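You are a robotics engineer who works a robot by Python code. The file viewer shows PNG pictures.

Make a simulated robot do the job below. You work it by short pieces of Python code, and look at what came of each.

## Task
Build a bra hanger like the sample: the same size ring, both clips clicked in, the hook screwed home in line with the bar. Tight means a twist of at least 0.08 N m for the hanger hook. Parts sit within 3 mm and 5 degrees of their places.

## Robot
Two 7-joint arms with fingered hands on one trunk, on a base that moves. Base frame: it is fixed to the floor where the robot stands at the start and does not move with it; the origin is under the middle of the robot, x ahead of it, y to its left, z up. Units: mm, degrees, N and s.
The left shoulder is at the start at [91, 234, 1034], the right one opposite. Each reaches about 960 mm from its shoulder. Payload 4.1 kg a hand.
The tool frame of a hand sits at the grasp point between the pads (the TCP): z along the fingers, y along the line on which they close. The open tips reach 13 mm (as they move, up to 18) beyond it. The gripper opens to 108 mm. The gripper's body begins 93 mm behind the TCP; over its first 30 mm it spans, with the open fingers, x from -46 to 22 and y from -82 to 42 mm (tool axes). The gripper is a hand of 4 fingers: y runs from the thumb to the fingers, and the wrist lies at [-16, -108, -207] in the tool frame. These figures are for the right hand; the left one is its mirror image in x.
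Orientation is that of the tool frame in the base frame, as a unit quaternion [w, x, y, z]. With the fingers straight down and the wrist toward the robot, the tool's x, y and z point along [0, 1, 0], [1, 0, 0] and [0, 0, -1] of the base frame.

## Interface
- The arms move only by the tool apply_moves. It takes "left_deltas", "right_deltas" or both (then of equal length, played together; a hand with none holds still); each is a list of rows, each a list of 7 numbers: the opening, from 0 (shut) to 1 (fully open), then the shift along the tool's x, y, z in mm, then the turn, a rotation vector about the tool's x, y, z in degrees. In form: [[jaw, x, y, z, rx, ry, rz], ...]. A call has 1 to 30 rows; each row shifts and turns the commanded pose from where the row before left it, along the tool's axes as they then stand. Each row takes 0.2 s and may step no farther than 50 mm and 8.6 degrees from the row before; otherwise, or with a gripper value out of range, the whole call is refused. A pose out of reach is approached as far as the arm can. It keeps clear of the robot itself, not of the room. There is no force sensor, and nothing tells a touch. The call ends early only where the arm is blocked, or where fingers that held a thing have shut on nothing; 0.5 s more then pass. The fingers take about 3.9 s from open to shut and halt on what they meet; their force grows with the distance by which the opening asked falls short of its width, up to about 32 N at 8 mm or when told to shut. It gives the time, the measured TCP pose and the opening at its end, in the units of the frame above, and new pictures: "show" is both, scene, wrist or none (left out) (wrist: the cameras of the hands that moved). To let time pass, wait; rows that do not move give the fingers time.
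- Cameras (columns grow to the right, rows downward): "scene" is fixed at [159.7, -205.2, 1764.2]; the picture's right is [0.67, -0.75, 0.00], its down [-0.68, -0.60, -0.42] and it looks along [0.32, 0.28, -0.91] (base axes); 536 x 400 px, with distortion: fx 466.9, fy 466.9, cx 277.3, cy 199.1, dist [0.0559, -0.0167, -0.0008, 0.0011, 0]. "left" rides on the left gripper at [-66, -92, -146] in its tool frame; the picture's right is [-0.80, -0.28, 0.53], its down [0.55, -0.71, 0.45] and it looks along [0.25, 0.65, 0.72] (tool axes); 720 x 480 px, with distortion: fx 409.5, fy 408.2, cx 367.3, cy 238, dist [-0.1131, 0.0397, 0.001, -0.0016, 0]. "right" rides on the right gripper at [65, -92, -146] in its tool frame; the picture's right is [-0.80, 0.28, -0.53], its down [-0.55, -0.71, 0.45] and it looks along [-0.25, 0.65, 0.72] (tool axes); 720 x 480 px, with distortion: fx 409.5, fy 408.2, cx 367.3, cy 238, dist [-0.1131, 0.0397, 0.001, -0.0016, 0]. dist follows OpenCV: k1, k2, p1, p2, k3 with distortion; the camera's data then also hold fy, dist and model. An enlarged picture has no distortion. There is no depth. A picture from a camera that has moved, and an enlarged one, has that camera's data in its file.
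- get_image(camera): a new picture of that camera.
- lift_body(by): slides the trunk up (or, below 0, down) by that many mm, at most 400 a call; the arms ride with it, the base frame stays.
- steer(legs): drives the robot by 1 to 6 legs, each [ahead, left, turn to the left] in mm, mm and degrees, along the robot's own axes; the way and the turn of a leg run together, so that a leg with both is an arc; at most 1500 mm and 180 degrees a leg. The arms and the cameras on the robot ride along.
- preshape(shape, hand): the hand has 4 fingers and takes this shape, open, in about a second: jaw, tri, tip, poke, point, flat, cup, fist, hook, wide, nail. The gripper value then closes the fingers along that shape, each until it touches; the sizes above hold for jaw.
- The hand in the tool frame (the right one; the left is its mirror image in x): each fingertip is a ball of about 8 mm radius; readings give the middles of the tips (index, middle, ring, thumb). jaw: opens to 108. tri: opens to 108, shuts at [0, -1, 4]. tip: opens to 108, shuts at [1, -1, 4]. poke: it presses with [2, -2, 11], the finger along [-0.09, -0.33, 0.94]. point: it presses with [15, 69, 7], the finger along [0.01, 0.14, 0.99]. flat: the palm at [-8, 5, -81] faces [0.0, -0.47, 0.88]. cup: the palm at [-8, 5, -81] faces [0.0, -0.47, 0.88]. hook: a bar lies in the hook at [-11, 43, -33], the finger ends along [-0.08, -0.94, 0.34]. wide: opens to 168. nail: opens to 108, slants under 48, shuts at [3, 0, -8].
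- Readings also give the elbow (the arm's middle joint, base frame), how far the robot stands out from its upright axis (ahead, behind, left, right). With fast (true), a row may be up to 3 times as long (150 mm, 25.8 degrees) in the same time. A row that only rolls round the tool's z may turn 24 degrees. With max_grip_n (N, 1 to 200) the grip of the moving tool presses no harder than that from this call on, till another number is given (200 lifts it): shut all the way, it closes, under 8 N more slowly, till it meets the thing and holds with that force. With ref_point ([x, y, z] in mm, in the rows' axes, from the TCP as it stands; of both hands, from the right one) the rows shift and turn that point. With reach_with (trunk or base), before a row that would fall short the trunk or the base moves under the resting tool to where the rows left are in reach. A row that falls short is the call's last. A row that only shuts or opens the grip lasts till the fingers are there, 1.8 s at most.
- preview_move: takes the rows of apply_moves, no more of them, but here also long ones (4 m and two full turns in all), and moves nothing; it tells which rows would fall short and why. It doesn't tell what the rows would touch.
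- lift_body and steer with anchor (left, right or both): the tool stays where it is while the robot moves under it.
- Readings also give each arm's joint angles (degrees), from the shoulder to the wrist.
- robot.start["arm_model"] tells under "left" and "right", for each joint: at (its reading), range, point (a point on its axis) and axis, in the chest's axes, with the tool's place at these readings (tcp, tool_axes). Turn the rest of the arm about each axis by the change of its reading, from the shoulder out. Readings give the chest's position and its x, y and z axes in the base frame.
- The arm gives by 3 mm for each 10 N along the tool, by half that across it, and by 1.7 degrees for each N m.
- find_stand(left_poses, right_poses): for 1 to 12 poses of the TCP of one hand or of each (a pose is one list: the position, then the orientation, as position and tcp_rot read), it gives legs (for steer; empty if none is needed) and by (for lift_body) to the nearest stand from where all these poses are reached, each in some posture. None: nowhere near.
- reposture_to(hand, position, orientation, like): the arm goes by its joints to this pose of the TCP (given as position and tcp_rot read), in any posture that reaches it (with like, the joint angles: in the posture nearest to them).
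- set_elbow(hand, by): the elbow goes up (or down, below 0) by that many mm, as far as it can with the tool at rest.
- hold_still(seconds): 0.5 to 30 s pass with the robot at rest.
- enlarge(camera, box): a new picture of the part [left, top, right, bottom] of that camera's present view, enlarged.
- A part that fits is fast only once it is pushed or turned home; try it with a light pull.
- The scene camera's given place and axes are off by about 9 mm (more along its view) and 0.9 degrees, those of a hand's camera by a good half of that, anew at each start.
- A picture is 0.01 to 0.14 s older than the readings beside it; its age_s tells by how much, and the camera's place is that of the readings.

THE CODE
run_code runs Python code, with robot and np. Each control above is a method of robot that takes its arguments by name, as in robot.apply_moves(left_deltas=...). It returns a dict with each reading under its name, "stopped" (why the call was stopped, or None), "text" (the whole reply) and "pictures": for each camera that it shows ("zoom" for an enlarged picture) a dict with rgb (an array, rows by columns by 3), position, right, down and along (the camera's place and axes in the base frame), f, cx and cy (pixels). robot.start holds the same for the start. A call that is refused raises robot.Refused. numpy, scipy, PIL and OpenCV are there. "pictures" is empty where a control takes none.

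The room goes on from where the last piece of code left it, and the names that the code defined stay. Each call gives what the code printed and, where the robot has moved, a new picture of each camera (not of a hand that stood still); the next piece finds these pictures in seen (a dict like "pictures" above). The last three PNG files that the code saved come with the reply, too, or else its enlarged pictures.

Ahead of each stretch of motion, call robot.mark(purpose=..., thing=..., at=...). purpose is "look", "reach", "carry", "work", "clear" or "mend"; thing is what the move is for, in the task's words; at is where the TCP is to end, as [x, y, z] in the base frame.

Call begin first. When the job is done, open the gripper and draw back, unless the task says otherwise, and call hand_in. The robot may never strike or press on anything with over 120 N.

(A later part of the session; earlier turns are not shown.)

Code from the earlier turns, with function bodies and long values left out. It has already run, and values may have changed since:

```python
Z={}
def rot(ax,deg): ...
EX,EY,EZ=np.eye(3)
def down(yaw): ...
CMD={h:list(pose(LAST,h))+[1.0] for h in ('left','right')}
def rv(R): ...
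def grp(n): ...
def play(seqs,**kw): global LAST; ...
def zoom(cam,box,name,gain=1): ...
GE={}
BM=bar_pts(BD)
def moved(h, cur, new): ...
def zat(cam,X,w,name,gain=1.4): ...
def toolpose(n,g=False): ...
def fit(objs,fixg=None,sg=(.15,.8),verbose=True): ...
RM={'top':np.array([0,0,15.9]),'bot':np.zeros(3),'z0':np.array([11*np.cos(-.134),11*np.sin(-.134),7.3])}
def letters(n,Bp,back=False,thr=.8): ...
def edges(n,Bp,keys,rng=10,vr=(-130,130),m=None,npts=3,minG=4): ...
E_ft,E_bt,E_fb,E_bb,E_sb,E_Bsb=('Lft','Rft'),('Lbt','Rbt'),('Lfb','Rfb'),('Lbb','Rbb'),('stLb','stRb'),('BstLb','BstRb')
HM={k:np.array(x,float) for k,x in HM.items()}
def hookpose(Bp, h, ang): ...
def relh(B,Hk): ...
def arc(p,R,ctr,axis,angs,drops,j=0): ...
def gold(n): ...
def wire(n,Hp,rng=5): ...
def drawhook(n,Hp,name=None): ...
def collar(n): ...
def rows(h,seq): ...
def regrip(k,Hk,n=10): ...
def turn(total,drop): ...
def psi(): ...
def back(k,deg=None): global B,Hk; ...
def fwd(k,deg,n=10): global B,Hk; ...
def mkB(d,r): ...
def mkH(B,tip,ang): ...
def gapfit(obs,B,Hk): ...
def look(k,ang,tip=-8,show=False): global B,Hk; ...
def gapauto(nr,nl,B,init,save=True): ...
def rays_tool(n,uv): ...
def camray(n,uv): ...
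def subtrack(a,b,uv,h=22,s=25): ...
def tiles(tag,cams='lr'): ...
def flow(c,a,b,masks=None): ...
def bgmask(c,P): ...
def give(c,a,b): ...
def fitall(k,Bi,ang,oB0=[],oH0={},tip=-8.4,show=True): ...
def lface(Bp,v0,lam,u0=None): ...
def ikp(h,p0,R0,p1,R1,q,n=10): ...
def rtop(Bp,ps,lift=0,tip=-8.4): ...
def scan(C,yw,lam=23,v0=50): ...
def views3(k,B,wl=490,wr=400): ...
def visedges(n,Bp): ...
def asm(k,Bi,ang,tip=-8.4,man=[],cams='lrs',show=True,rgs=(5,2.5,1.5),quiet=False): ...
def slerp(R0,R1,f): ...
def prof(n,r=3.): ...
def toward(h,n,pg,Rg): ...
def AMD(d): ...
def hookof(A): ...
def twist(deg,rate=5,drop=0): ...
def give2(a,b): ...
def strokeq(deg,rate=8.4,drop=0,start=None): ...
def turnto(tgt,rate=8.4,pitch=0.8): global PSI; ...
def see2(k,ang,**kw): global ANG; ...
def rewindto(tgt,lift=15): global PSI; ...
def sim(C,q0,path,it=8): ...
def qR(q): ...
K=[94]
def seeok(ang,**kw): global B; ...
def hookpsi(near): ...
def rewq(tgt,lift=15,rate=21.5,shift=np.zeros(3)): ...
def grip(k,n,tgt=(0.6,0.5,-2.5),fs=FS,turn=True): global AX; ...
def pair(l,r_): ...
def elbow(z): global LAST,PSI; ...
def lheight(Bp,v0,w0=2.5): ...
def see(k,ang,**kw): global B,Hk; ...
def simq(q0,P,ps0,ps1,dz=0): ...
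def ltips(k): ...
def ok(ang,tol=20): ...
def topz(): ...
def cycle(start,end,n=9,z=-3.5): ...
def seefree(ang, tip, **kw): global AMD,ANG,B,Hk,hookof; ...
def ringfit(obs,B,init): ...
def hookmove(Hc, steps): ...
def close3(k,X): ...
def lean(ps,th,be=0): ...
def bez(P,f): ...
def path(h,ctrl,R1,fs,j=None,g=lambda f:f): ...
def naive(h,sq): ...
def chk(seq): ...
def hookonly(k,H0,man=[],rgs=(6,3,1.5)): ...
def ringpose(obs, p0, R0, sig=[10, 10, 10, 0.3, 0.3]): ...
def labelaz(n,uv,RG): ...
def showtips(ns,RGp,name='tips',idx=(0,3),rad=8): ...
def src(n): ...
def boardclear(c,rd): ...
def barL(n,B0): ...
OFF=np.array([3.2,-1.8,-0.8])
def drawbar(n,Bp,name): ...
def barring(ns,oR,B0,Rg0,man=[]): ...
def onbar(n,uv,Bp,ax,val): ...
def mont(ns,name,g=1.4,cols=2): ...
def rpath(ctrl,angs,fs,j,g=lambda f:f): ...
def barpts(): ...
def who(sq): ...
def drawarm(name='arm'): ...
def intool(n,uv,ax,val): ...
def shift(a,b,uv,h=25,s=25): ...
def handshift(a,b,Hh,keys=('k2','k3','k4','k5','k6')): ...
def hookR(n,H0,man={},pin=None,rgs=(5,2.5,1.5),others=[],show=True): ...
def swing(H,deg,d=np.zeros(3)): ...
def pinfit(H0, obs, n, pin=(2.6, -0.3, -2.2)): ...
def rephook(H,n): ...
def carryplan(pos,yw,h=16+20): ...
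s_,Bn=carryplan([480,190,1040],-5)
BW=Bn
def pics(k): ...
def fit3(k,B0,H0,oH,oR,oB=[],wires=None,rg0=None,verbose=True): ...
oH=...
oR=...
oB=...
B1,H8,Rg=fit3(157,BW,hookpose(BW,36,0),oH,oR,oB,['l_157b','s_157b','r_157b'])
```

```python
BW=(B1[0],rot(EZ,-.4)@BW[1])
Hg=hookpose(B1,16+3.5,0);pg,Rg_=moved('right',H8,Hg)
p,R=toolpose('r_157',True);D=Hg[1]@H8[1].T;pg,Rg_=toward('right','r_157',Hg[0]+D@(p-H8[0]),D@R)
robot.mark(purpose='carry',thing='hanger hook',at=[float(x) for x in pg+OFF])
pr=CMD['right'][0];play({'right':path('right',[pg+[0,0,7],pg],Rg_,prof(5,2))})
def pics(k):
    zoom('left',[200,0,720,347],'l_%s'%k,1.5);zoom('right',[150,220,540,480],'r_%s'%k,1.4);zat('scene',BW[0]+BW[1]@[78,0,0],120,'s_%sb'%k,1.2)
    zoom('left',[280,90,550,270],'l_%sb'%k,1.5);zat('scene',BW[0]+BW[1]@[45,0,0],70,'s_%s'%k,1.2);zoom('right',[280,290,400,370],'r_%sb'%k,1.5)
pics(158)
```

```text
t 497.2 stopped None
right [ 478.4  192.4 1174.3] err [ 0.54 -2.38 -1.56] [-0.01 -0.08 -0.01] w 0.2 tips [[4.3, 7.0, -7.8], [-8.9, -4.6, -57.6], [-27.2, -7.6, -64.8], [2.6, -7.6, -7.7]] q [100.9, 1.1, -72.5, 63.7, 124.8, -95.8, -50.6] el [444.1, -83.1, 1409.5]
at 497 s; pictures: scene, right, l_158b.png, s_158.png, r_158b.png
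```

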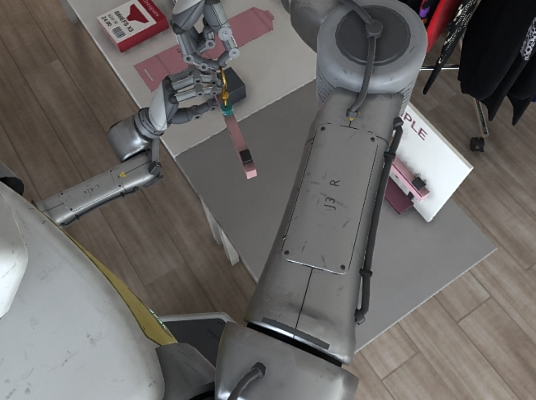

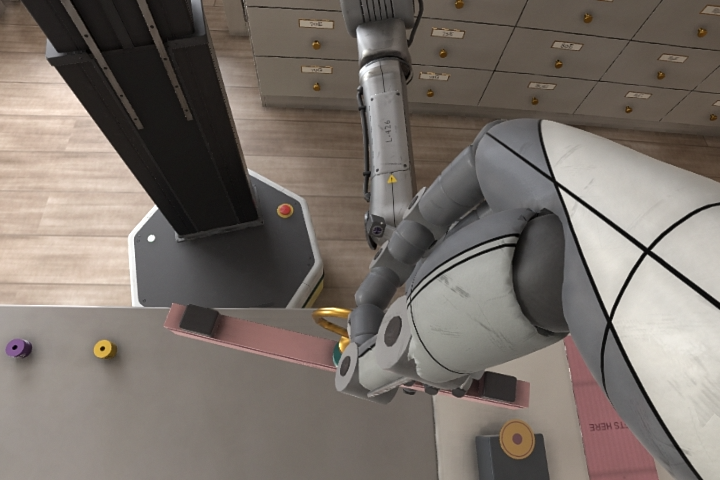

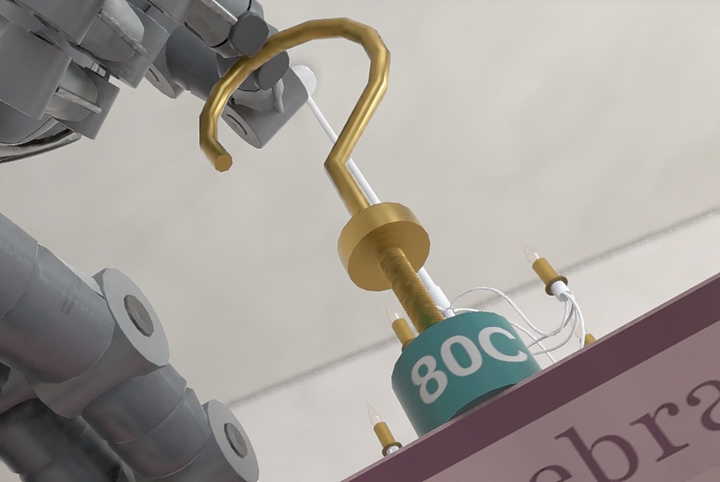

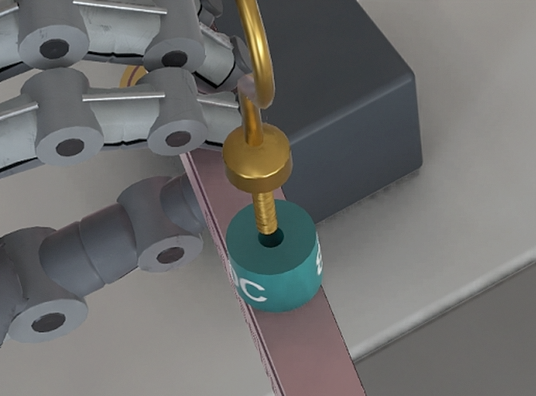

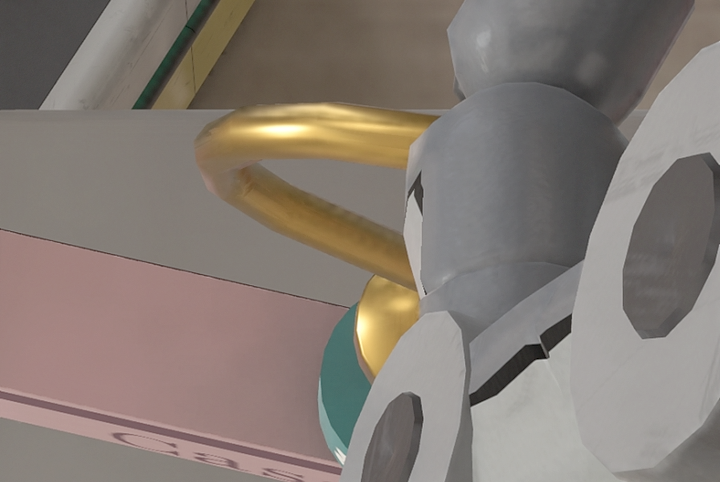

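```python
oH=[('l_158b',{('tip','c0'):[(426,316)],'c0':(388,256),'elb':(333,164),'end':(223,162)}),('s_158',{'tip':(268,230),'cone':(255,141)}),('r_158b',{('circ',30.5,8):[(374,275),(359,299),(355,335),(375,376)]})]
oR=[('l_158b',{('circ',15.9,11):[(392,379),(401,352),(431,325),(468,311),(500,315)]}),('s_158',{'top':(271,237),('circ',15.9,11):[(226,238),(271,199),(316,236),(272,274)]}),('r_158b',{('circ',15.9,11):[(358,301),(332,334),(321,378),(328,418),(346,447)]})]
oB=[('r_158b',{E_ft:[(0,229),(170,267),(350,308)],E_bb:[(0,417),(150,451),(280,481)]}),('s_158',{E_bt:[(323,292),(366,393)]})]
B1,H9,Rg=fit3(158,B1,Hg,oH,oR,oB,['l_158b','s_158b','r_158b'])
YH=rephook(H9,'r_158')
for n in ('l_158b','s_158b'): drawhook(n,H9,'ov_'+n[0])
drawbar('r_158',B1,'ov_r')
```

```text
resid r_158b ('k4', 'k5') [1.7]
  groups {'l[346.2 263.2 945.5]': array([ 0.02,  0.06,  0.04, -1.88, -0.48, -1.63]), 'r[ 513.7  163.2 1354.3]': array([-0.28, -0.15, -0.02,  0.34, -0.53, -0.04])}
bar vs BW [ 0.38 -0.38  0.25] [-0.01 -0.26 -0.74]
ring bottom (up,left,front) [ 0.37  0.21 -0.03]
hook tip (up,left,front) [20.13  0.48  0.5 ] lean left,front [-0.28 -0.45] open side angle -0.0
tip vs ring top [3.87 0.18 0.47]
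tip [ 476.34  193.27 1071.53] top [ 476.29  192.47 1174.43] axis [-0.01 -0.02  1.  ] open [0.47 0.88 0.02]
  in tool: top [1.83 1.59 1.02] axis [ 0.39 -0.27 -0.88] open [-0.89  0.12 -0.43]
at 497 s; pictures: ov_l.png, ov_s.png, ov_r.png
```

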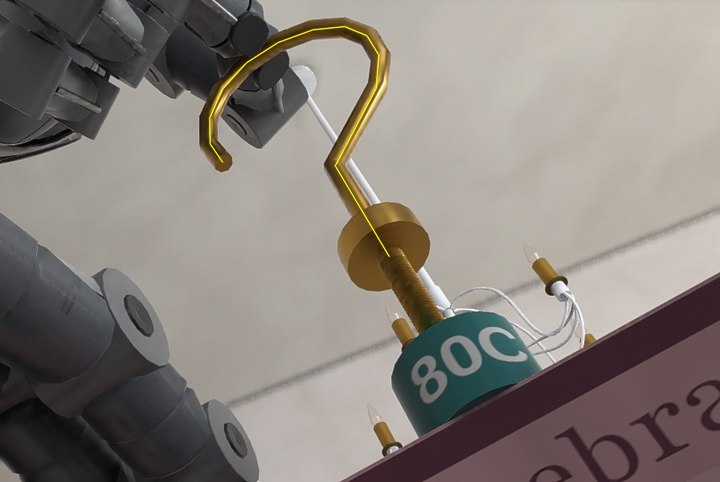

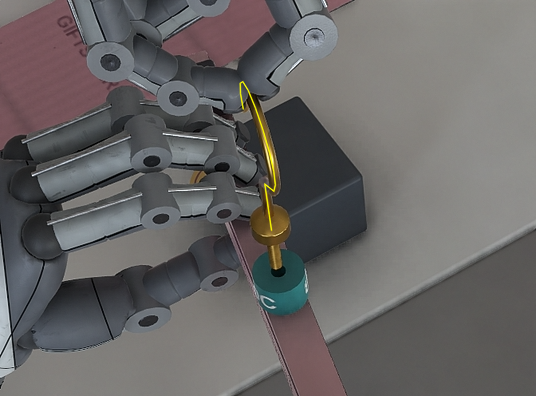

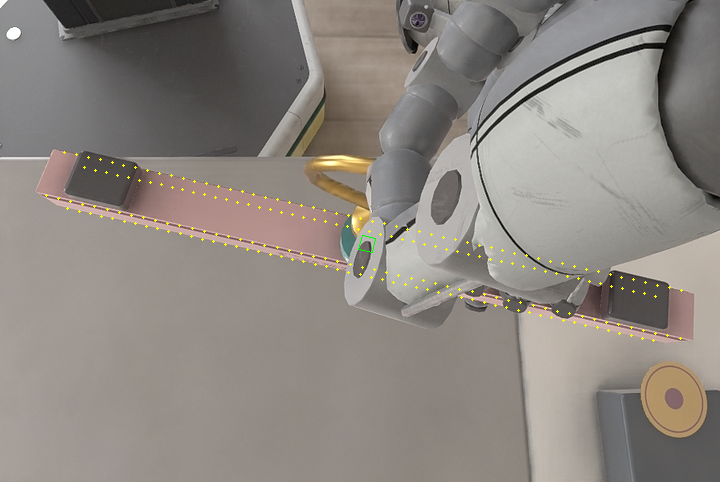

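```python
pr,Rr,_=CMD['right'];lat=B1[1]@[0,-.35,-.45];up=B1[1][:,0]
robot.mark(purpose='carry',thing='hanger hook',at=[float(x) for x in pr+lat-24.5*up+OFF])
play({'right':[(pr+lat-d*up,Rr,0) for d in (1.5,3.5,6,9,12.5,15.5,17.5,18.3)]})
pics(159)
H10=(H9[0]+lat-18.3*up,H9[1])
for n in ('l_159b','s_159'): GE[grp('l_159')]=GE[grp('l_158')];drawhook(n,H10,'ov_'+n[0])
```

```text
t 499.3 stopped None
right [ 479.3  192.2 1156.7] err [ 1.02 -2.23 -0.86] [ 0.05 -0.22 -0.14] w 0.2 tips [[4.3, 7.0, -7.8], [-8.9, -4.6, -57.6], [-27.2, -7.6, -64.8], [2.6, -7.6, -7.7]] q [99.3, 0.5, -73.3, 63.6, 123.4, -94.9, -51.2] el [439.9, -82.8, 1397.7]
at 499 s; pictures: scene, right, r_159b.png, ov_l.png, ov_s.png
```

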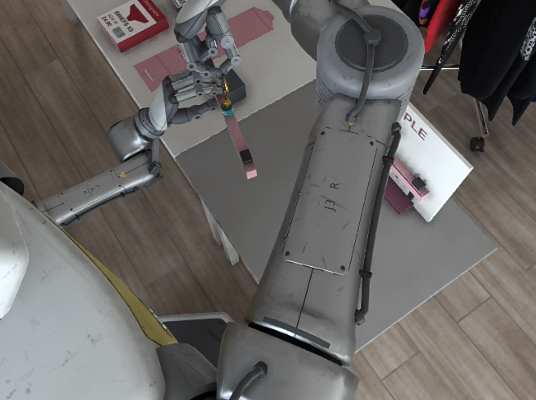

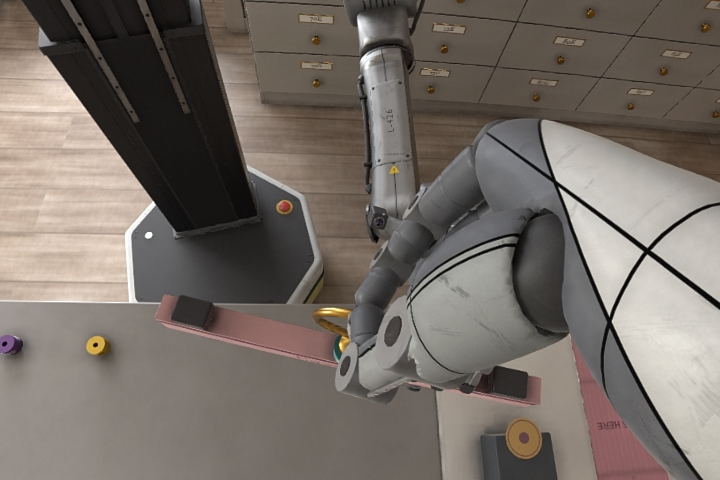

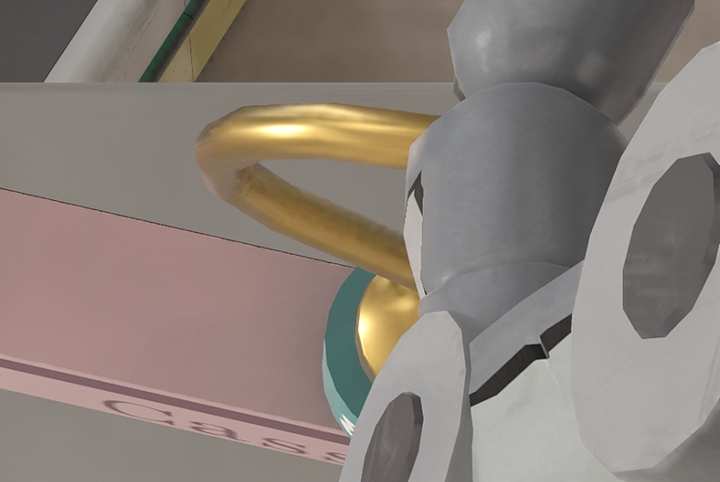

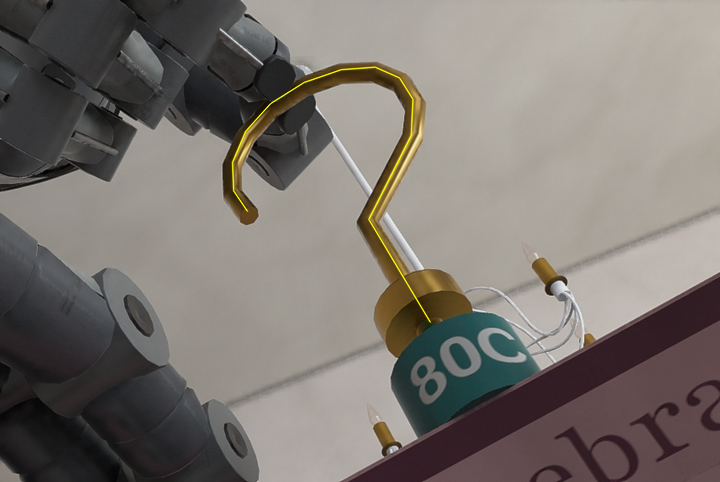

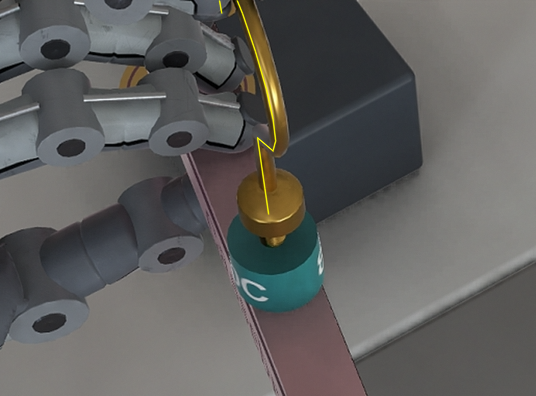

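```python
oH=[('l_159b',{'elb':(367,221),'end':(249,215)}),('s_159',{'cone':(269,187)}),('r_159b',{('circ',30.5,8):[(375,275),(360,299),(356,335),(376,376)]})]
oR=[('l_159b',{('circ',15.9,11):[(391,380),(400,353),(430,326),(468,312),(499,316)]}),('s_159',{('circ',15.9,11):[(228,238),(318,236),(274,274)]}),('r_159b',{('circ',15.9,11):[(358,266),(334,297),(325,340),(334,385),(359,415)]})]
oB=[('r_159b',{E_ft:[(0,187),(170,225),(356,267)],E_bb:[(0,388),(170,426),(345,465)]}),('s_159',{E_bt:[(323,292),(366,393)]})]
B1,H10,Rg=fit3(159,B1,H10,oH,oR,oB,['l_159b','s_159b','r_159b'])
YH=rephook(H10,'r_159')
```

```text
resid l_159b elb [0.23 0.46]
  resid l_159b ('k1', 'k2') [-0.48]
  resid s_159 ('circ', 15.9, 11) [-0.24  0.07 -0.47]
  groups {'l[346.3 263.  945.5]': array([-0.08,  0.02, -0.  , -1.66,  0.08, -2.25]), 'r[ 515.7  163.  1335.6]': array([-0.21, -0.11,  0.01, -0.07, -0.96, -0.28])}
bar vs BW [-0.65 -0.27  0.05] [ 0.13 -0.43 -0.59]
ring bottom (up,left,front) [ 0.4   0.3  -0.26]
hook tip (up,left,front) [ 1.97  0.84 -0.91] lean left,front [-0.52 -0.66] open side angle -0.1
tip vs ring top [-14.33   0.41  -0.69]
tip [ 478.14  193.14 1052.35] top [ 478.09  192.17 1155.25] axis [-0.01 -0.02  1.  ] open [0.47 0.88 0.02]
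  in tool: top [1.42 1.83 1.71] axis [ 0.39 -0.27 -0.88] open [-0.89  0.12 -0.43]
at 499 s; pictures: none, as the robot has not moved
```

```python
pr,Rr,_=CMD['right'];lat=B1[1]@[0,-.7,.9];up=B1[1][:,0]
play({'right':[(pr+lat-d*up,Rr,0) for d in (.3,1.6,3.2,4.7,5.8,6.5)]})
pics(160)
H11=(H10[0]+lat-6.5*up,H10[1])
for n in ('l_160b','s_160'): GE[grp('l_160')]=GE[grp('l_159')];drawhook(n,H11,'ov_'+n[0])
```

```text
t 501.0 stopped None
right [ 480.2  193.  1148.3] err [ 2.97 -1.26 -2.74] [ 0.05 -0.22 -0.14] w 0.2 tips [[4.3, 7.0, -7.8], [-8.9, -4.6, -57.6], [-27.2, -7.6, -64.8], [2.6, -7.6, -7.7]] q [98.7, 0.3, -73.5, 63.5, 122.9, -94.6, -51.4] el [446.9, -81.4, 1393.5]
at 501 s; pictures: scene, right, left, r_160b.png, ov_l.png, ov_s.png
```

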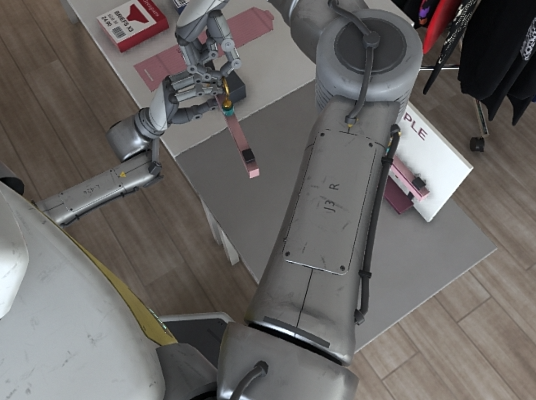

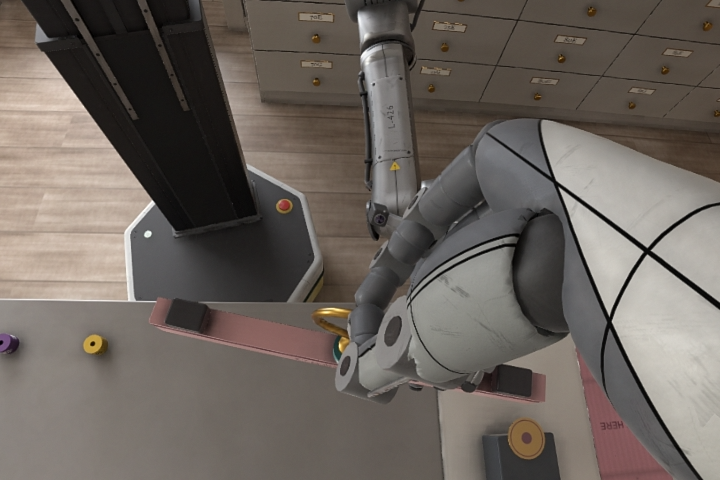

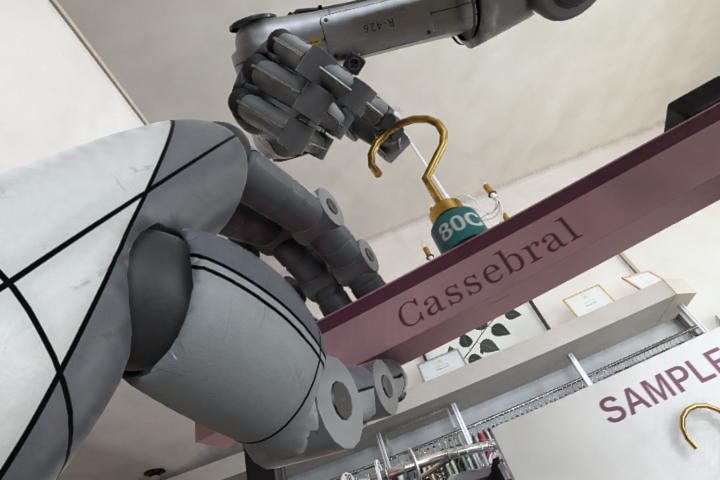

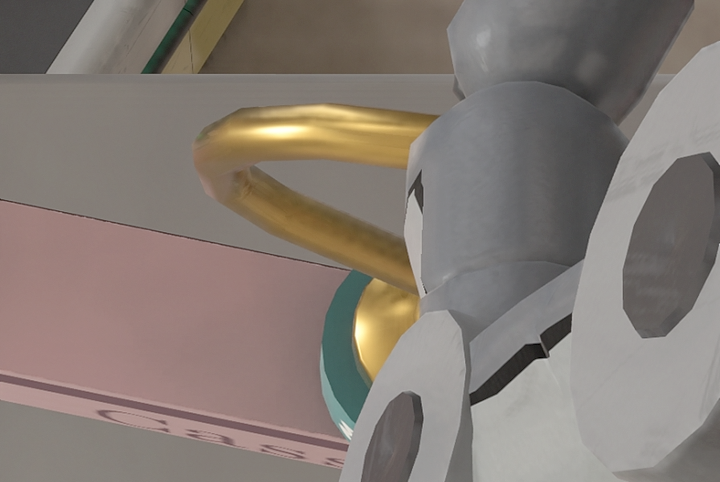

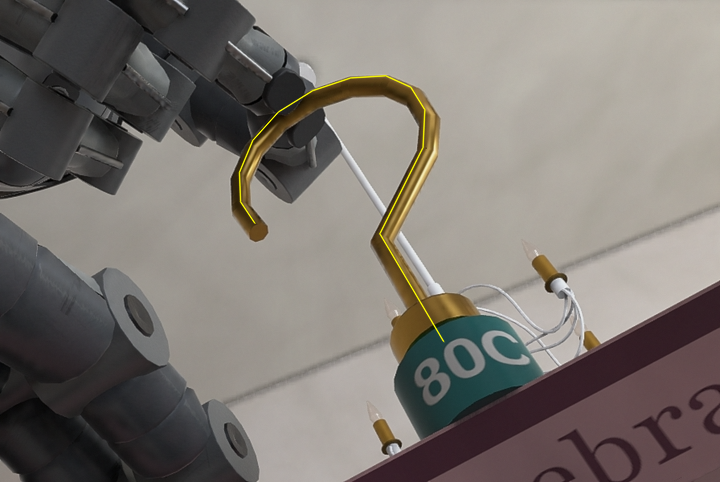

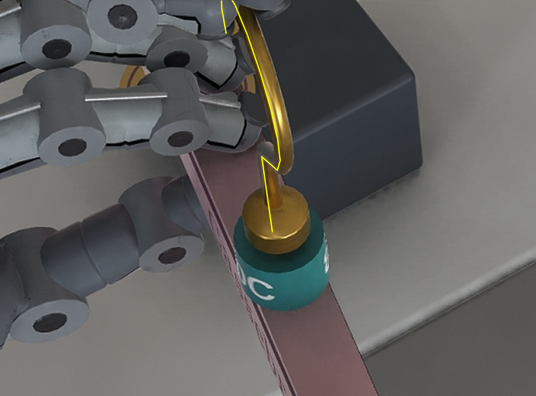

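```python
oH=[('l_160b',{'elb':(381,242),'end':(258,232)}),('s_160',{'cone':(275,205)}),('r_160b',{('circ',30.5,8):[(372,280),(357,304),(353,341),(372,381)]})]
oR=[('l_160b',{('circ',15.9,11):[(394,384),(403,357),(433,330),(471,316),(502,320)]}),('s_160',{('circ',15.9,11):[(234,238),(324,236),(280,273)]}),('r_160b',{('circ',15.9,11):[(352,270),(329,302),(321,345),(331,392),(356,422)]})]
oB=[('r_160b',{E_ft:[(0,199),(170,233),(352,270)],E_bb:[(0,403),(170,437),(342,470)]}),('s_160',{E_bt:[(331,290),(377,393)]})]
B1,H11,Rg=fit3(160,B1,H11,oH,oR,oB,['l_160b','s_160b','r_160b'])
YH=rephook(H11,'r_160');drawbar('r_160',B1,'ov_r')
```

```text
resid s_160 ('circ', 15.9, 11) [-0.14 -0.06 -0.58]
  groups {'l[346.6 262.7 945.7]': array([-0.05, -0.02, -0.04, -1.86, -0.2 , -2.37]), 'r[ 516.5  162.6 1327.9]': array([-0.16, -0.  , -0.02,  0.34, -1.09, -0.14])}
bar vs BW [-0.83 -0.29 -1.46] [ 1.45  0.36 -0.46]
ring bottom (up,left,front) [0.08 0.22 0.06]
hook tip (up,left,front) [-4.93  0.66 -0.15] lean left,front [-0.6   0.53] open side angle -0.9
tip vs ring top [-20.92   0.36  -0.25]
tip [ 478.88  192.63 1045.26] top [ 478.26  192.03 1148.16] axis [-0.01 -0.02  1.  ] open [0.46 0.89 0.02]
  in tool: top [1.83 1.63 1.34] axis [ 0.39 -0.26 -0.88] open [-0.89  0.13 -0.43]
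at 501 s; pictures: ov_r.png
```

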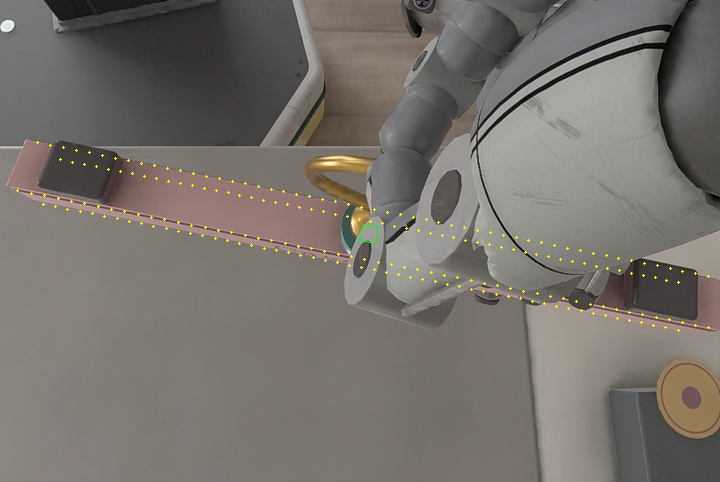

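```python
pr,Rr,_=CMD['right'];p,R=toolpose('r_160',True)
ax=B1[1][:,0];ctr=pr+(H11[0]+H11[1]@[0,0,102.9]-p);print(ctr-pr,ax)
ctr=pr+Rr@[2.6,0.3,-.8]-H11[1][:,0]*1.1;print(ctr-pr)
f=prof(22,3);chk({'right':arc(pr,Rr,ctr,ax,-165*f,.37*f)})
f=prof(8,3);robot.mark(purpose='work',thing='hanger hook',at=[float(x) for x in pr+OFF])
play({'right':arc(pr,Rr,ctr,ax,-40*f,.1*f)});CTR=ctr;AXV=ax
BW=(B1[0],rot(EZ,1.3)@BW[1]);HOME=0;ANG=1400;K[0]=161;PSI=psi()
seefree(1400,-4.6)
```

```text
[-2.95 -1.95 -0.96] [ 0.   -0.01  1.  ]
[-2.31 -2.25  1.59]
hands / right-bar / right margin / q6 / left margin / board / table
[[ 51  52  54  55  58  57  57  56  56  57  57  58  60  61  62  64  66  68  70  71  72  73]
 [ 84  84  84  84  83  83  82  82  82  82  82  81  81  81  82  82  82  82  82  82  82  82]
 [ 21  24  28  30  33  36  39  42  44  46  42  38  34  31  28  26  24  23  19  11   6   4]
 [-94 -91 -86 -81 -76 -70 -64 -58 -51 -45 -38 -30 -23 -18 -23 -31 -37 -43 -49 -54 -57 -59]
 [ 43  43  43  43  43  43  43  43  43  43  43  43  43  43  43  43  43  43  43  43  43  43]
 [278 278 278 276 274 272 271 270 264 258 253 249 247 245 245 246 247 249 252 256 259 261]
 [344 344 344 344 344 344 344 344 344 344 344 344 343 343 343 343 343 343 343 343 343 343]]
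left [-14.  20. -13.  99.  -6.  51.  29.] [  9. 363. 987.]
right [ 118.   21. -105.  123.   64.  -59.  168.] [ 437. -173. 1536.]
max step [(np.float64(0.0), np.float64(0.0)), (np.float64(0.5), np.float64(8.3))]
every row is in reach
t 503.1 stopped None
right [ 479.   190.  1148.6] err [ 0.87 -2.25 -2.32] [ 0.09 -0.03 -0.19] w 0.2 tips [[4.3, 7.0, -7.8], [-8.9, -4.6, -57.6], [-27.2, -7.6, -64.8], [2.6, -7.6, -7.7]] q [97.8, 13.2, -78.6, 79.7, 124.4, -70.0, -15.2] el [464.1, -162.7, 1411.0]
[2, 2, 0] bar vs nominal [  5.52  -0.26 -12.28] [-5.45  3.06 -1.38] ANGLE, tip [1375.05   55.67]
  left tips in obj [[10.8, 16.6, -3.7], [12.0, 34.2, -6.9], [11.8, 51.7, -6.2], [-24.2, 24.6, -8.0]]
  right tips in obj [[-17.0, -12.0, 101.6], [12.0, -2.0, 144.6], [31.7, 0.6, 145.4], [-11.7, -25.1, 105.4]]
  loop top in tool [-13.34  13.66 -16.66] axis [ 0.35 -0.31 -0.88] lag 15.7 psi 105.0
  resid l_161 ('stLb', 'stRb') [-0.46 -0.73 -1.32]
  resid l_161 ('Lft', 'Rft') [-0.98  1.88  4.69]
  resid r_161 ('Lft', 'Rft') [-0.04 -0.13 -0.94]
  resid r_161 ('Lbt', 'Rbt') [-0.02  0.11  0.92]
  groups {'l[346.5 262.5 945.4]': array([ 0.07, -0.04,  0.03, -0.84, -1.7 , -0.57]), 'r[ 488.5  144.6 1327.4]': array([-0.32,  0.08,  0.01,  0.6 ,  2.23,  0.27])}
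[3, 2] [0, 0, 1]
bar vs level [ 48.32  -8.35 -36.95] [ 4.53  0.33 -1.12]
hook tip (up,left,front) [-9.53  0.07  5.44] lean left,front [-0.06 -2.7 ] open side angle -64.9
loop top in tool [-10.09  16.39 -17.77] axis [ 0.35 -0.31 -0.88] open side [-0.93 -0.26 -0.28] tool-cmd [ 3.6  -3.25 -3.98]
at 503 s; pictures: scene, right, ov_r.png, ov_l.png, l_g161.png
```

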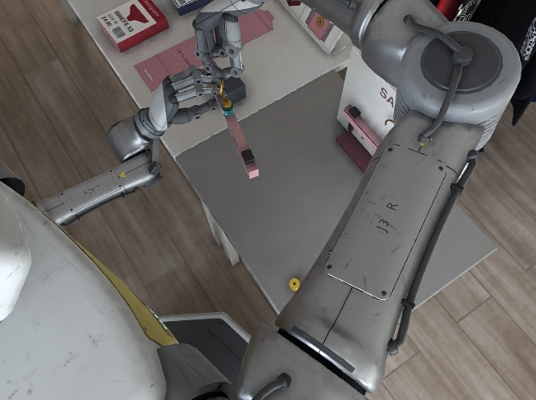

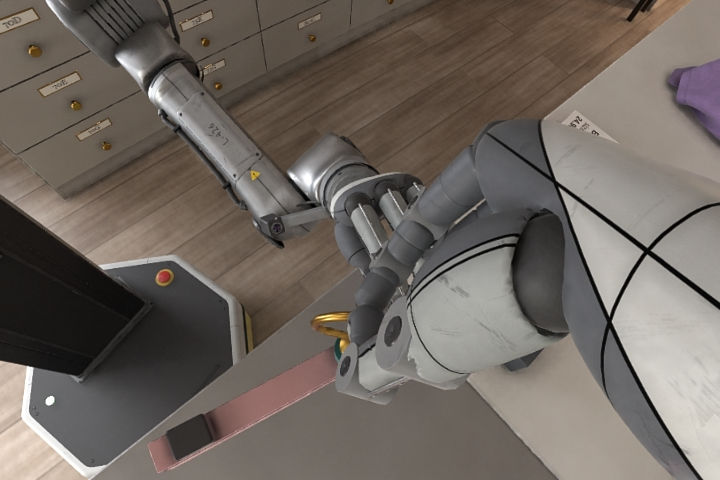

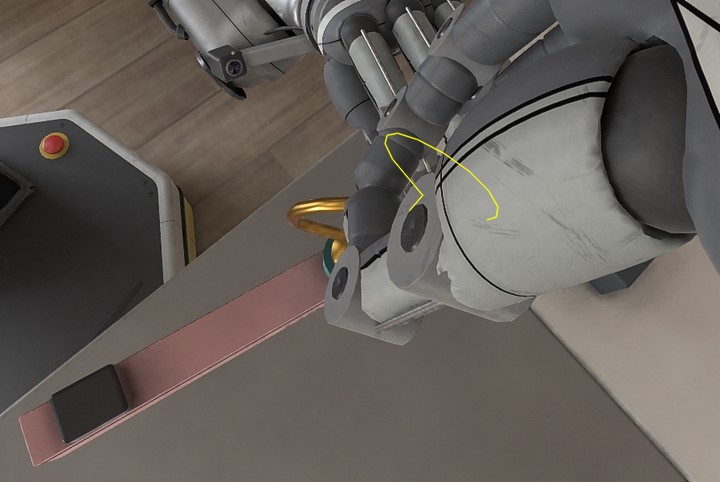

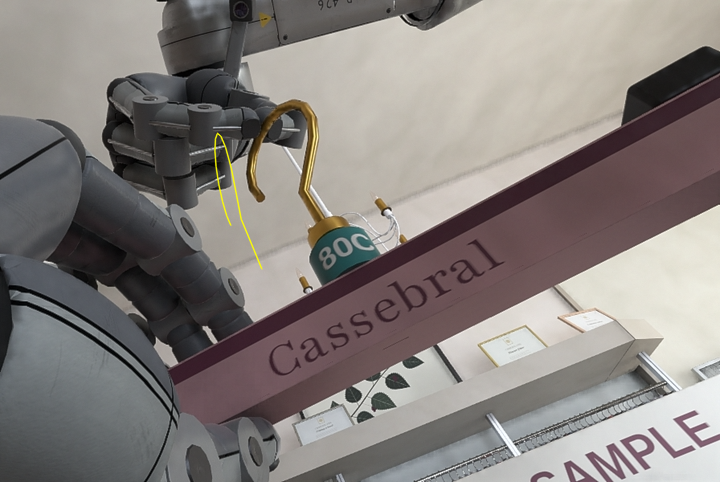

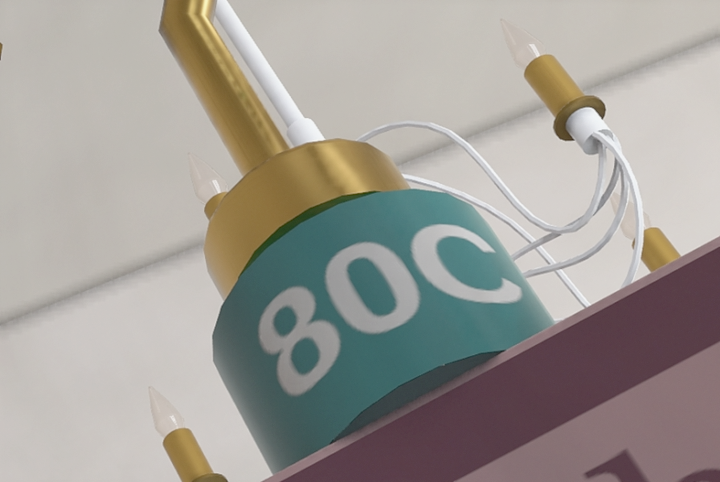

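```python
BW=(BW[0]+BW[1]@[1.5,-1.5,-1.5],BW[1]);B=BW;BN0=BW
seefree(1406,-4.6)
Z['l_gc']=Z['l_g162'];print(collar('l_g162'))
```

```text
[20, 6, 4] bar vs nominal [-2.13  1.14  2.42] [-0.22  0.07 -0.65] ANGLE, tip [1407.84   -3.3 ]
  left tips in obj [[18.1, 44.1, -0.4], [19.3, 61.7, -3.7], [19.2, 79.2, -2.9], [-17.0, 52.4, -2.9]]
  right tips in obj [[3.8, 7.2, 110.8], [34.5, -2.1, 152.8], [52.5, -10.5, 152.9], [1.3, -6.9, 113.9]]
  loop top in tool [1.3  1.89 3.29] axis [ 0.39 -0.27 -0.88] lag -17.5 psi 105.0
  resid r_162 ('Lbb', 'Rbb') [-0.04 -0.33 -1.01]
  groups {'l[346.5 262.5 945.4]': array([ 0.03, -0.04, -0.07, -1.7 , -0.95, -1.37]), 'r[ 488.5  144.6 1327.4]': array([-0.2 ,  0.12, -0.1 ,  0.37, -0.28, -0.14])}
[9, 2] [12, 3, 5]
bar vs level [ 36.49 -35.18 -35.35] [ 4.27  2.36 -0.61]
hook tip (up,left,front) [-5.22  0.74  1.04] lean left,front [-0.42  2.57] open side angle -32.3
loop top in tool [2.66 0.78 2.29] axis [ 0.39 -0.27 -0.88] open side [-0.85  0.26 -0.46] tool-cmd [ 2.1  -1.3  -2.47]
(np.float64(6.225902680889784), 23)
at 503 s; pictures: ov_r.png, ov_l.png, l_g162.png
```

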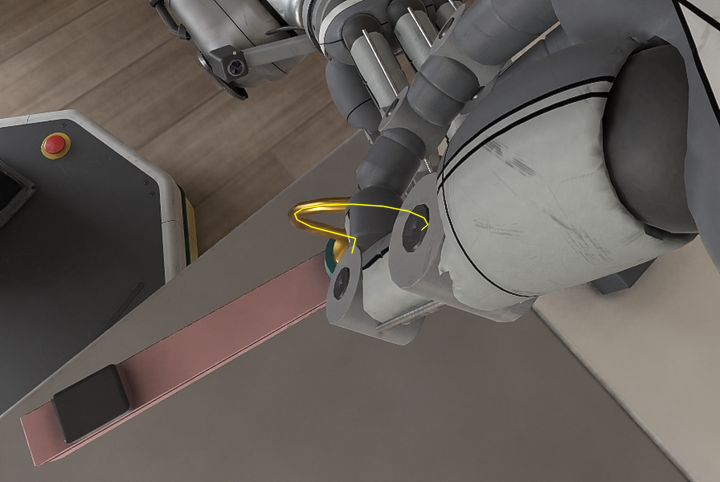

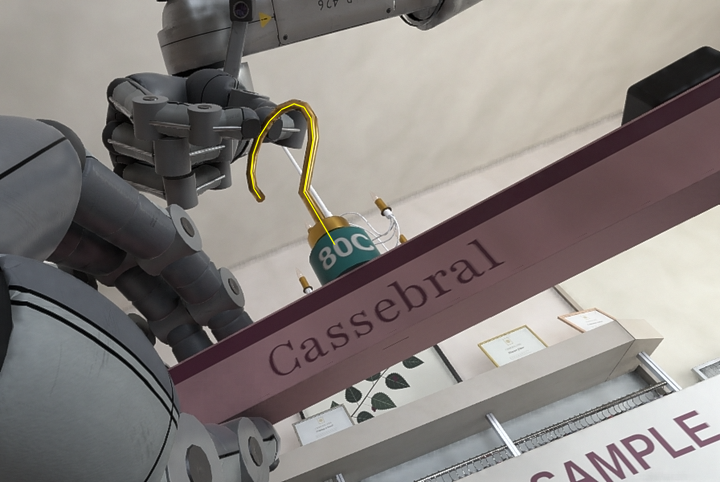

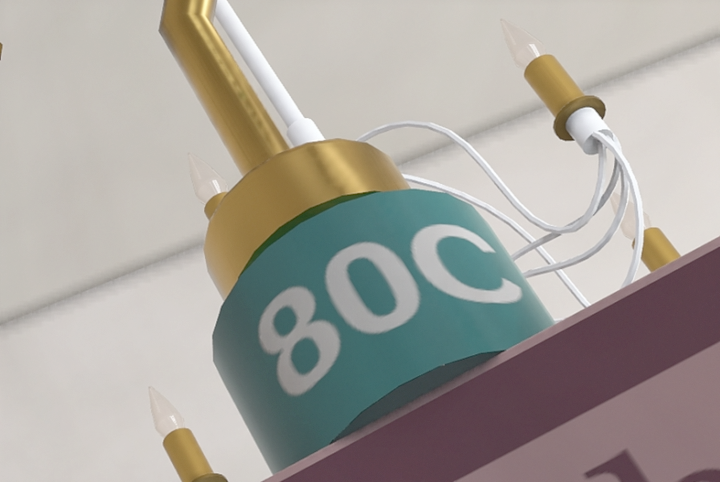

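```python
pr,Rr,_=CMD['right'];ctr=CTR-.1*AXV
for deg in (116,122):
    f=prof(17,3);chk({'right':arc(pr,Rr,ctr,AXV,-deg*f,.26*f)})
```

```text
hands / right-bar / right margin / q6 / left margin / board / table
[[ 57  57  56  56  57  57  58  59  60  61  63  64  66  68  69  71  71]
 [ 83  83  82  82  82  82  81  81  81  82  82  82  82  82  82  82  82]
 [ 37  38  41  43  45  44  40  36  33  28  28  26  24  23  18  13  11]
 [-69 -65 -59 -53 -47 -40 -33 -26 -17 -12 -22 -29 -36 -41 -47 -50 -51]
 [ 43  43  43  43  43  43  43  43  43  43  43  43  43  43  43  43  43]
 [272 271 271 266 260 255 251 248 246 245 245 246 247 249 252 254 255]
 [344 344 344 344 344 344 344 343 343 343 343 343 343 343 343 343 343]]
left [-14.  20. -13.  99.  -6.  51.  29.] [  9. 363. 987.]
right [ 119.   22. -107.  123.   61.  -51.  161.] [ 435. -183. 1544.]
max step [(np.float64(0.0), np.float64(0.0)), (np.float64(0.4), np.float64(7.7))]
every row is in reach
hands / right-bar / right margin / q6 / left margin / board / table
[[ 57  57  56  56  57  57  58  59  61  62  64  65  67  69  71  72  72]
 [ 83  82  82  82  82  82  81  81  81  82  82  82  82  82  82  82  82]
 [ 37  38  41  44  46  43  39  35  30  29  27  25  23  21  13   8   5]
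 [-69 -65 -58 -52 -45 -38 -31 -23 -13 -17 -26 -33 -39 -45 -50 -53 -55]
 [ 43  43  43  43  43  43  43  43  43  43  43  43  43  43  43  43  43]
 [272 271 271 265 259 254 250 247 245 245 246 246 248 251 254 257 259]
 [344 344 344 344 344 344 344 343 343 343 343 343 343 343 343 343 343]]
left [-14.  20. -13.  99.  -6.  51.  29.] [  9. 363. 987.]
right [ 119.   21. -107.  123.   63.  -55.  167.] [ 433. -173. 1545.]
max step [(np.float64(0.0), np.float64(0.0)), (np.float64(0.5), np.float64(8.1))]
every row is in reach
at 503 s; pictures: scene
```

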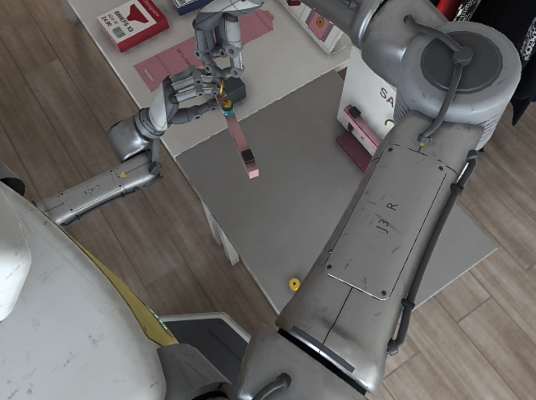

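```python
pr,Rr,_=CMD['right'];ps=hookpsi(120);print(ps);Rn=down(ps);topc=CTR-.1*AXV
pn=topc+[0,0,24]
sq=[(pr,Rr,.25)]+path('right',[pr+[0,0,22],pn],Rn,prof(7,2),j=.25,g=lambda f:np.clip((f-.1)/.9,0,1))
chk({'right':sq})
robot.mark(purpose='reach',thing='hanger hook',at=[float(x) for x in topc+OFF])
play({'right':sq});LAST=robot.preshape(shape='tri',hand='right');CMD['right'][2]=1;PSI=psi()
B=BW;seefree(1408,-4.6)
```

```text
120.71902017987918
hands / right-bar / right margin / q6 / left margin / board / table
[[ 57  60  67  72  77  80  83  84]
 [ 83  86  94 100 106 110 113 113]
 [ 36  36  38  40  42  43  45  45]
 [-71 -71 -68 -66 -63 -60 -58 -57]
 [ 43  43  43  43  43  43  43  43]
 [272 274 282 288 290 291 292 292]
 [344 348 358 368 374 379 383 385]]
left [-14.  20. -13.  99.  -6.  51.  29.] [  9. 363. 987.]
right [ 94.  23. -73.  99. 114. -57. -32.] [ 478. -229. 1406.]
max step [(np.float64(0.0), np.float64(0.0)), (np.float64(6.3), np.float64(6.1))]
every row is in reach
t 506.2 stopped None
right [ 476.2  189.5 1175.5] err [ 1.28 -2.51 -1.03] [-0.02 -0.36 -0.45] w 26.9 tips [[2.2, 21.4, -8.2], [-8.9, -3.9, -50.6], [-27.1, -8.0, -60.3], [-0.2, -22.3, -8.7]] q [94.0, 23.4, -73.7, 99.6, 113.3, -55.8, -31.6] el [473.1, -230.3, 1408.5]
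[20, 13, 7] bar vs nominal [-2.19  1.68  3.86] [-0.91 -0.88 -0.65] ANGLE, tip [1407.12  -11.8 ]
  left tips in obj [[18.4, 43.9, -1.5], [20.1, 61.8, -5.2], [19.2, 80.0, -3.6], [-16.7, 52.3, -3.2]]
  right tips in obj [[-7.6, 55.2, 124.6], [10.5, 50.7, 126.2], [30.0, -11.1, 190.0], [10.2, -62.2, 127.2]]
  loop top in tool [ 1.83  3.77 28.75] axis [ 0.01 -0.   -1.  ] lag 0.6 psi 120.7
  resid r_163 ('BstLb', 'BstRb') [-0.11  0.13  0.93]
  groups {'l[348.1 263.3 945.4]': array([ 0.1 , -0.03, -0.05, -1.35, -1.64, -1.6 ]), 'r[ 464.7   78.7 1321.9]': array([-0.22,  0.01, -0.11,  0.35,  0.35,  0.2 ])}
[9, 2] [12, 11, 7]
bar vs level [ 37.09 -34.44 -34.73] [ 3.84  0.63 -0.43]
hook tip (up,left,front) [-6.38  0.73  1.48] lean left,front [-0.79  2.19] open side angle -33.2
loop top in tool [ 2.3   3.47 28.18] axis [ 0.03  0.   -1.  ] open side [-1.   -0.02 -0.03] tool-cmd [ 2.49 -1.   -1.71]
at 507 s; pictures: scene, right, left, ov_r.png, ov_l.png, l_g163.png
```

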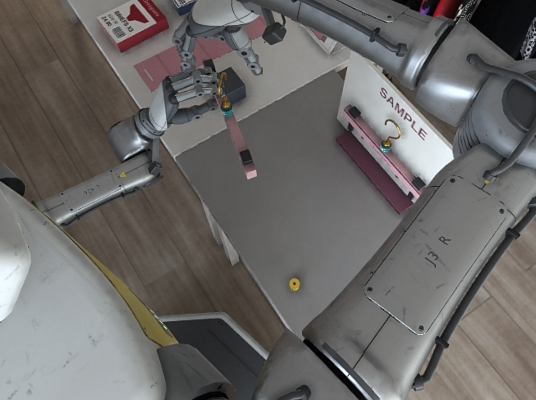

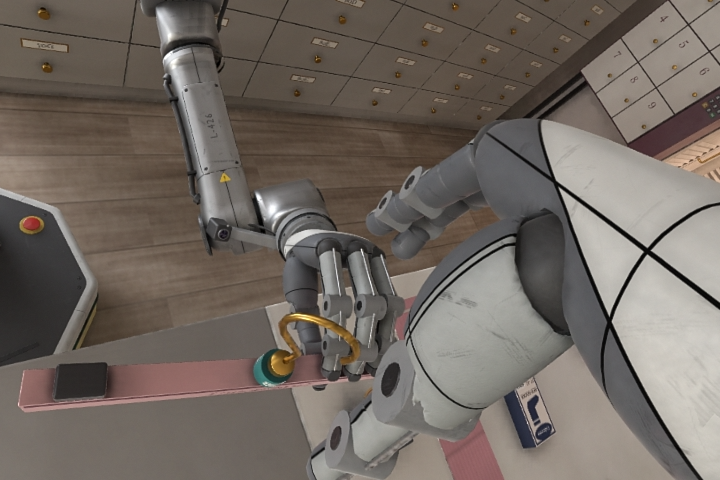

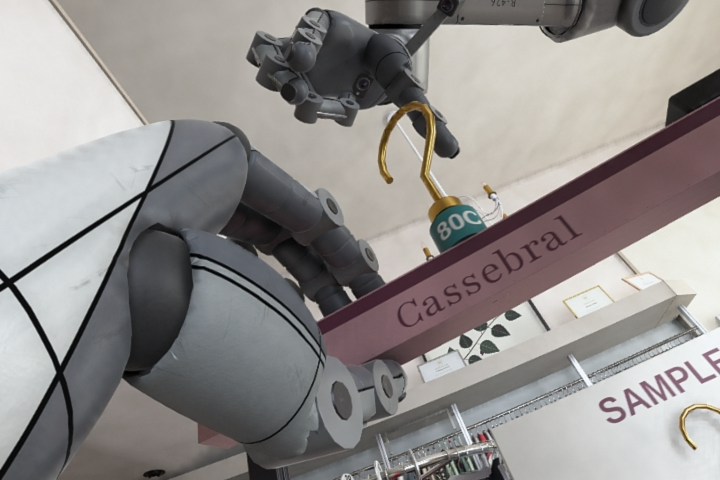

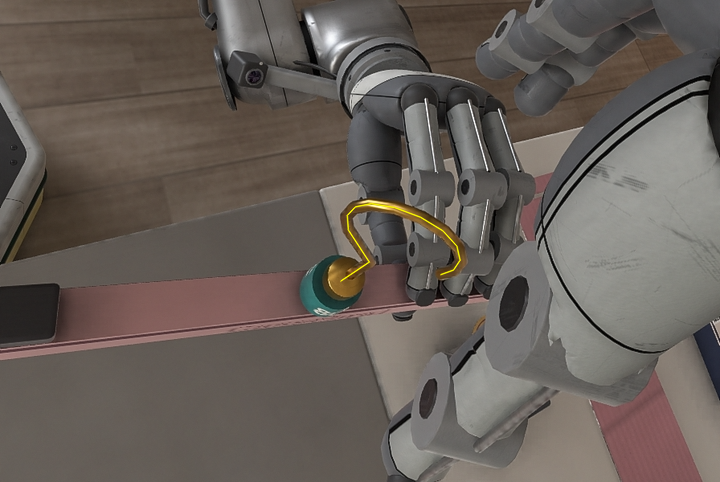

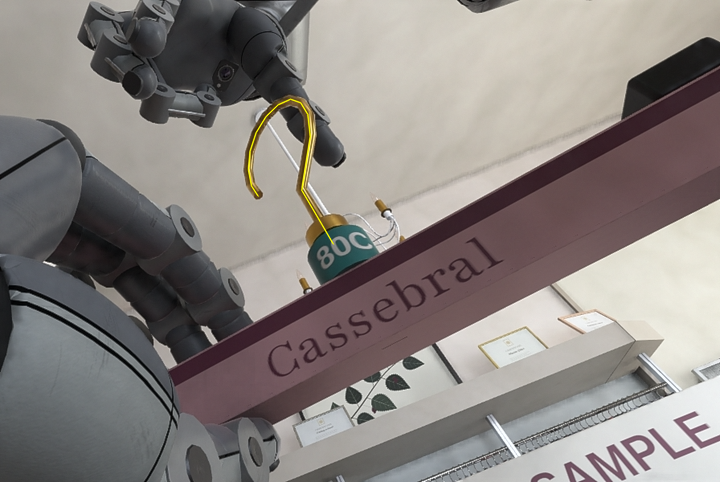

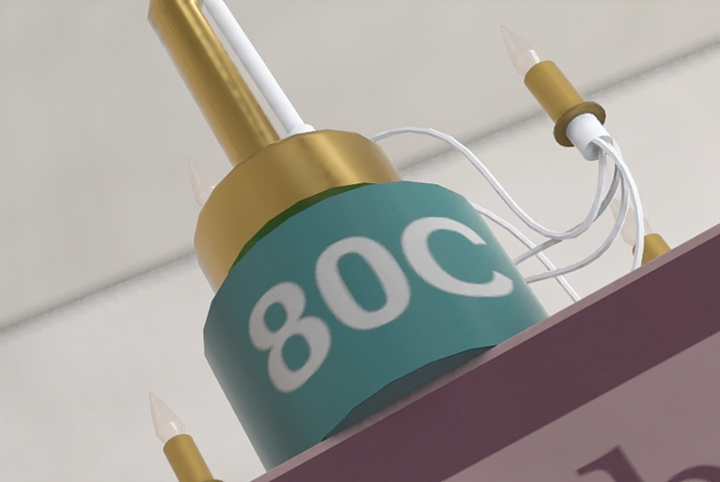

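```python
BW=(BW[0]+BW[1]@[-2,1.4,3],rot(EZ,-.8)@BW[1]);BN0=BW
pr,Rr,_=CMD['right'];pn=pr+Rr@[1.7,3.6,12]
play({'right':path('right',[pn],Rr,prof(7,2),j=.2)+[(pn,Rr,.2)]})
seeok(1407,show=False)
grip(K[0]-1,9,(0.3,-0.3,-3.5))
seeok(1407)
```

```text
t 509.2 stopped None
right [ 472.6  192.6 1162.9] err [ 0.98 -1.64 -1.63] [-0.16 -0.28 -0.45] w 23.4 tips [[9.3, 18.3, 3.8], [-10.5, 18.0, 4.2], [-26.6, -7.7, -59.0], [-1.2, -18.5, 2.4]] q [93.3, 22.8, -74.6, 100.0, 112.1, -54.8, -31.0] el [475.1, -233.4, 1401.5]
[20, 11, 6] bar vs nominal [-0.31  0.98 -0.  ] [ 0.33 -0.95 -0.54] ANGLE, tip [1407.86   82.49]
  left tips in obj [[18.2, 43.8, -1.0], [19.9, 61.7, -4.8], [19.1, 79.3, -3.4], [-16.9, 52.3, -2.8]]
  right tips in obj [[-9.6, 18.8, 114.8], [10.2, 18.4, 114.2], [26.7, -7.7, 177.2], [0.7, -18.1, 116.0]]
  loop top in tool [-0.54 -0.47 17.26] axis [ 0.01  0.   -1.  ] lag -0.4 psi 120.7
  turns out 3.911
grip [-0.84 -0.17 20.76] -0.4
t 511.8 stopped None
right [ 474.3  193.1 1142.7] err [ 1.87 -1.42 -1.07] [-0.16 -0.28 -0.28] w 0.1 tips [[9.5, 5.9, 4.0], [-8.3, 5.3, 2.6], [-26.7, -5.8, -61.3], [2.0, -5.3, 3.3]] q [92.2, 22.0, -76.4, 99.3, 111.4, -53.6, -32.5] el [473.2, -228.3, 1393.7]
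[13, 9, 7] bar vs nominal [0.81 0.62 0.57] [-0.51 -1.68 -0.04] ANGLE, tip [1408.52   59.26]
  left tips in obj [[18.0, 43.5, -1.1], [19.8, 61.5, -4.7], [18.7, 79.2, -3.3], [-17.1, 52.4, -2.5]]
  right tips in obj [[-9.2, 4.4, 93.0], [8.6, 3.9, 94.2], [27.6, -8.1, 157.8], [-1.6, -6.7, 93.5]]
  loop top in tool [ 0.4   1.54 -4.35] axis [ 0.01  0.02 -1.  ] lag 0.3 psi 121.1
  turns out 3.913
at 512 s; pictures: scene, right, ov_l.png, ov_r.png, ov_s.png
```

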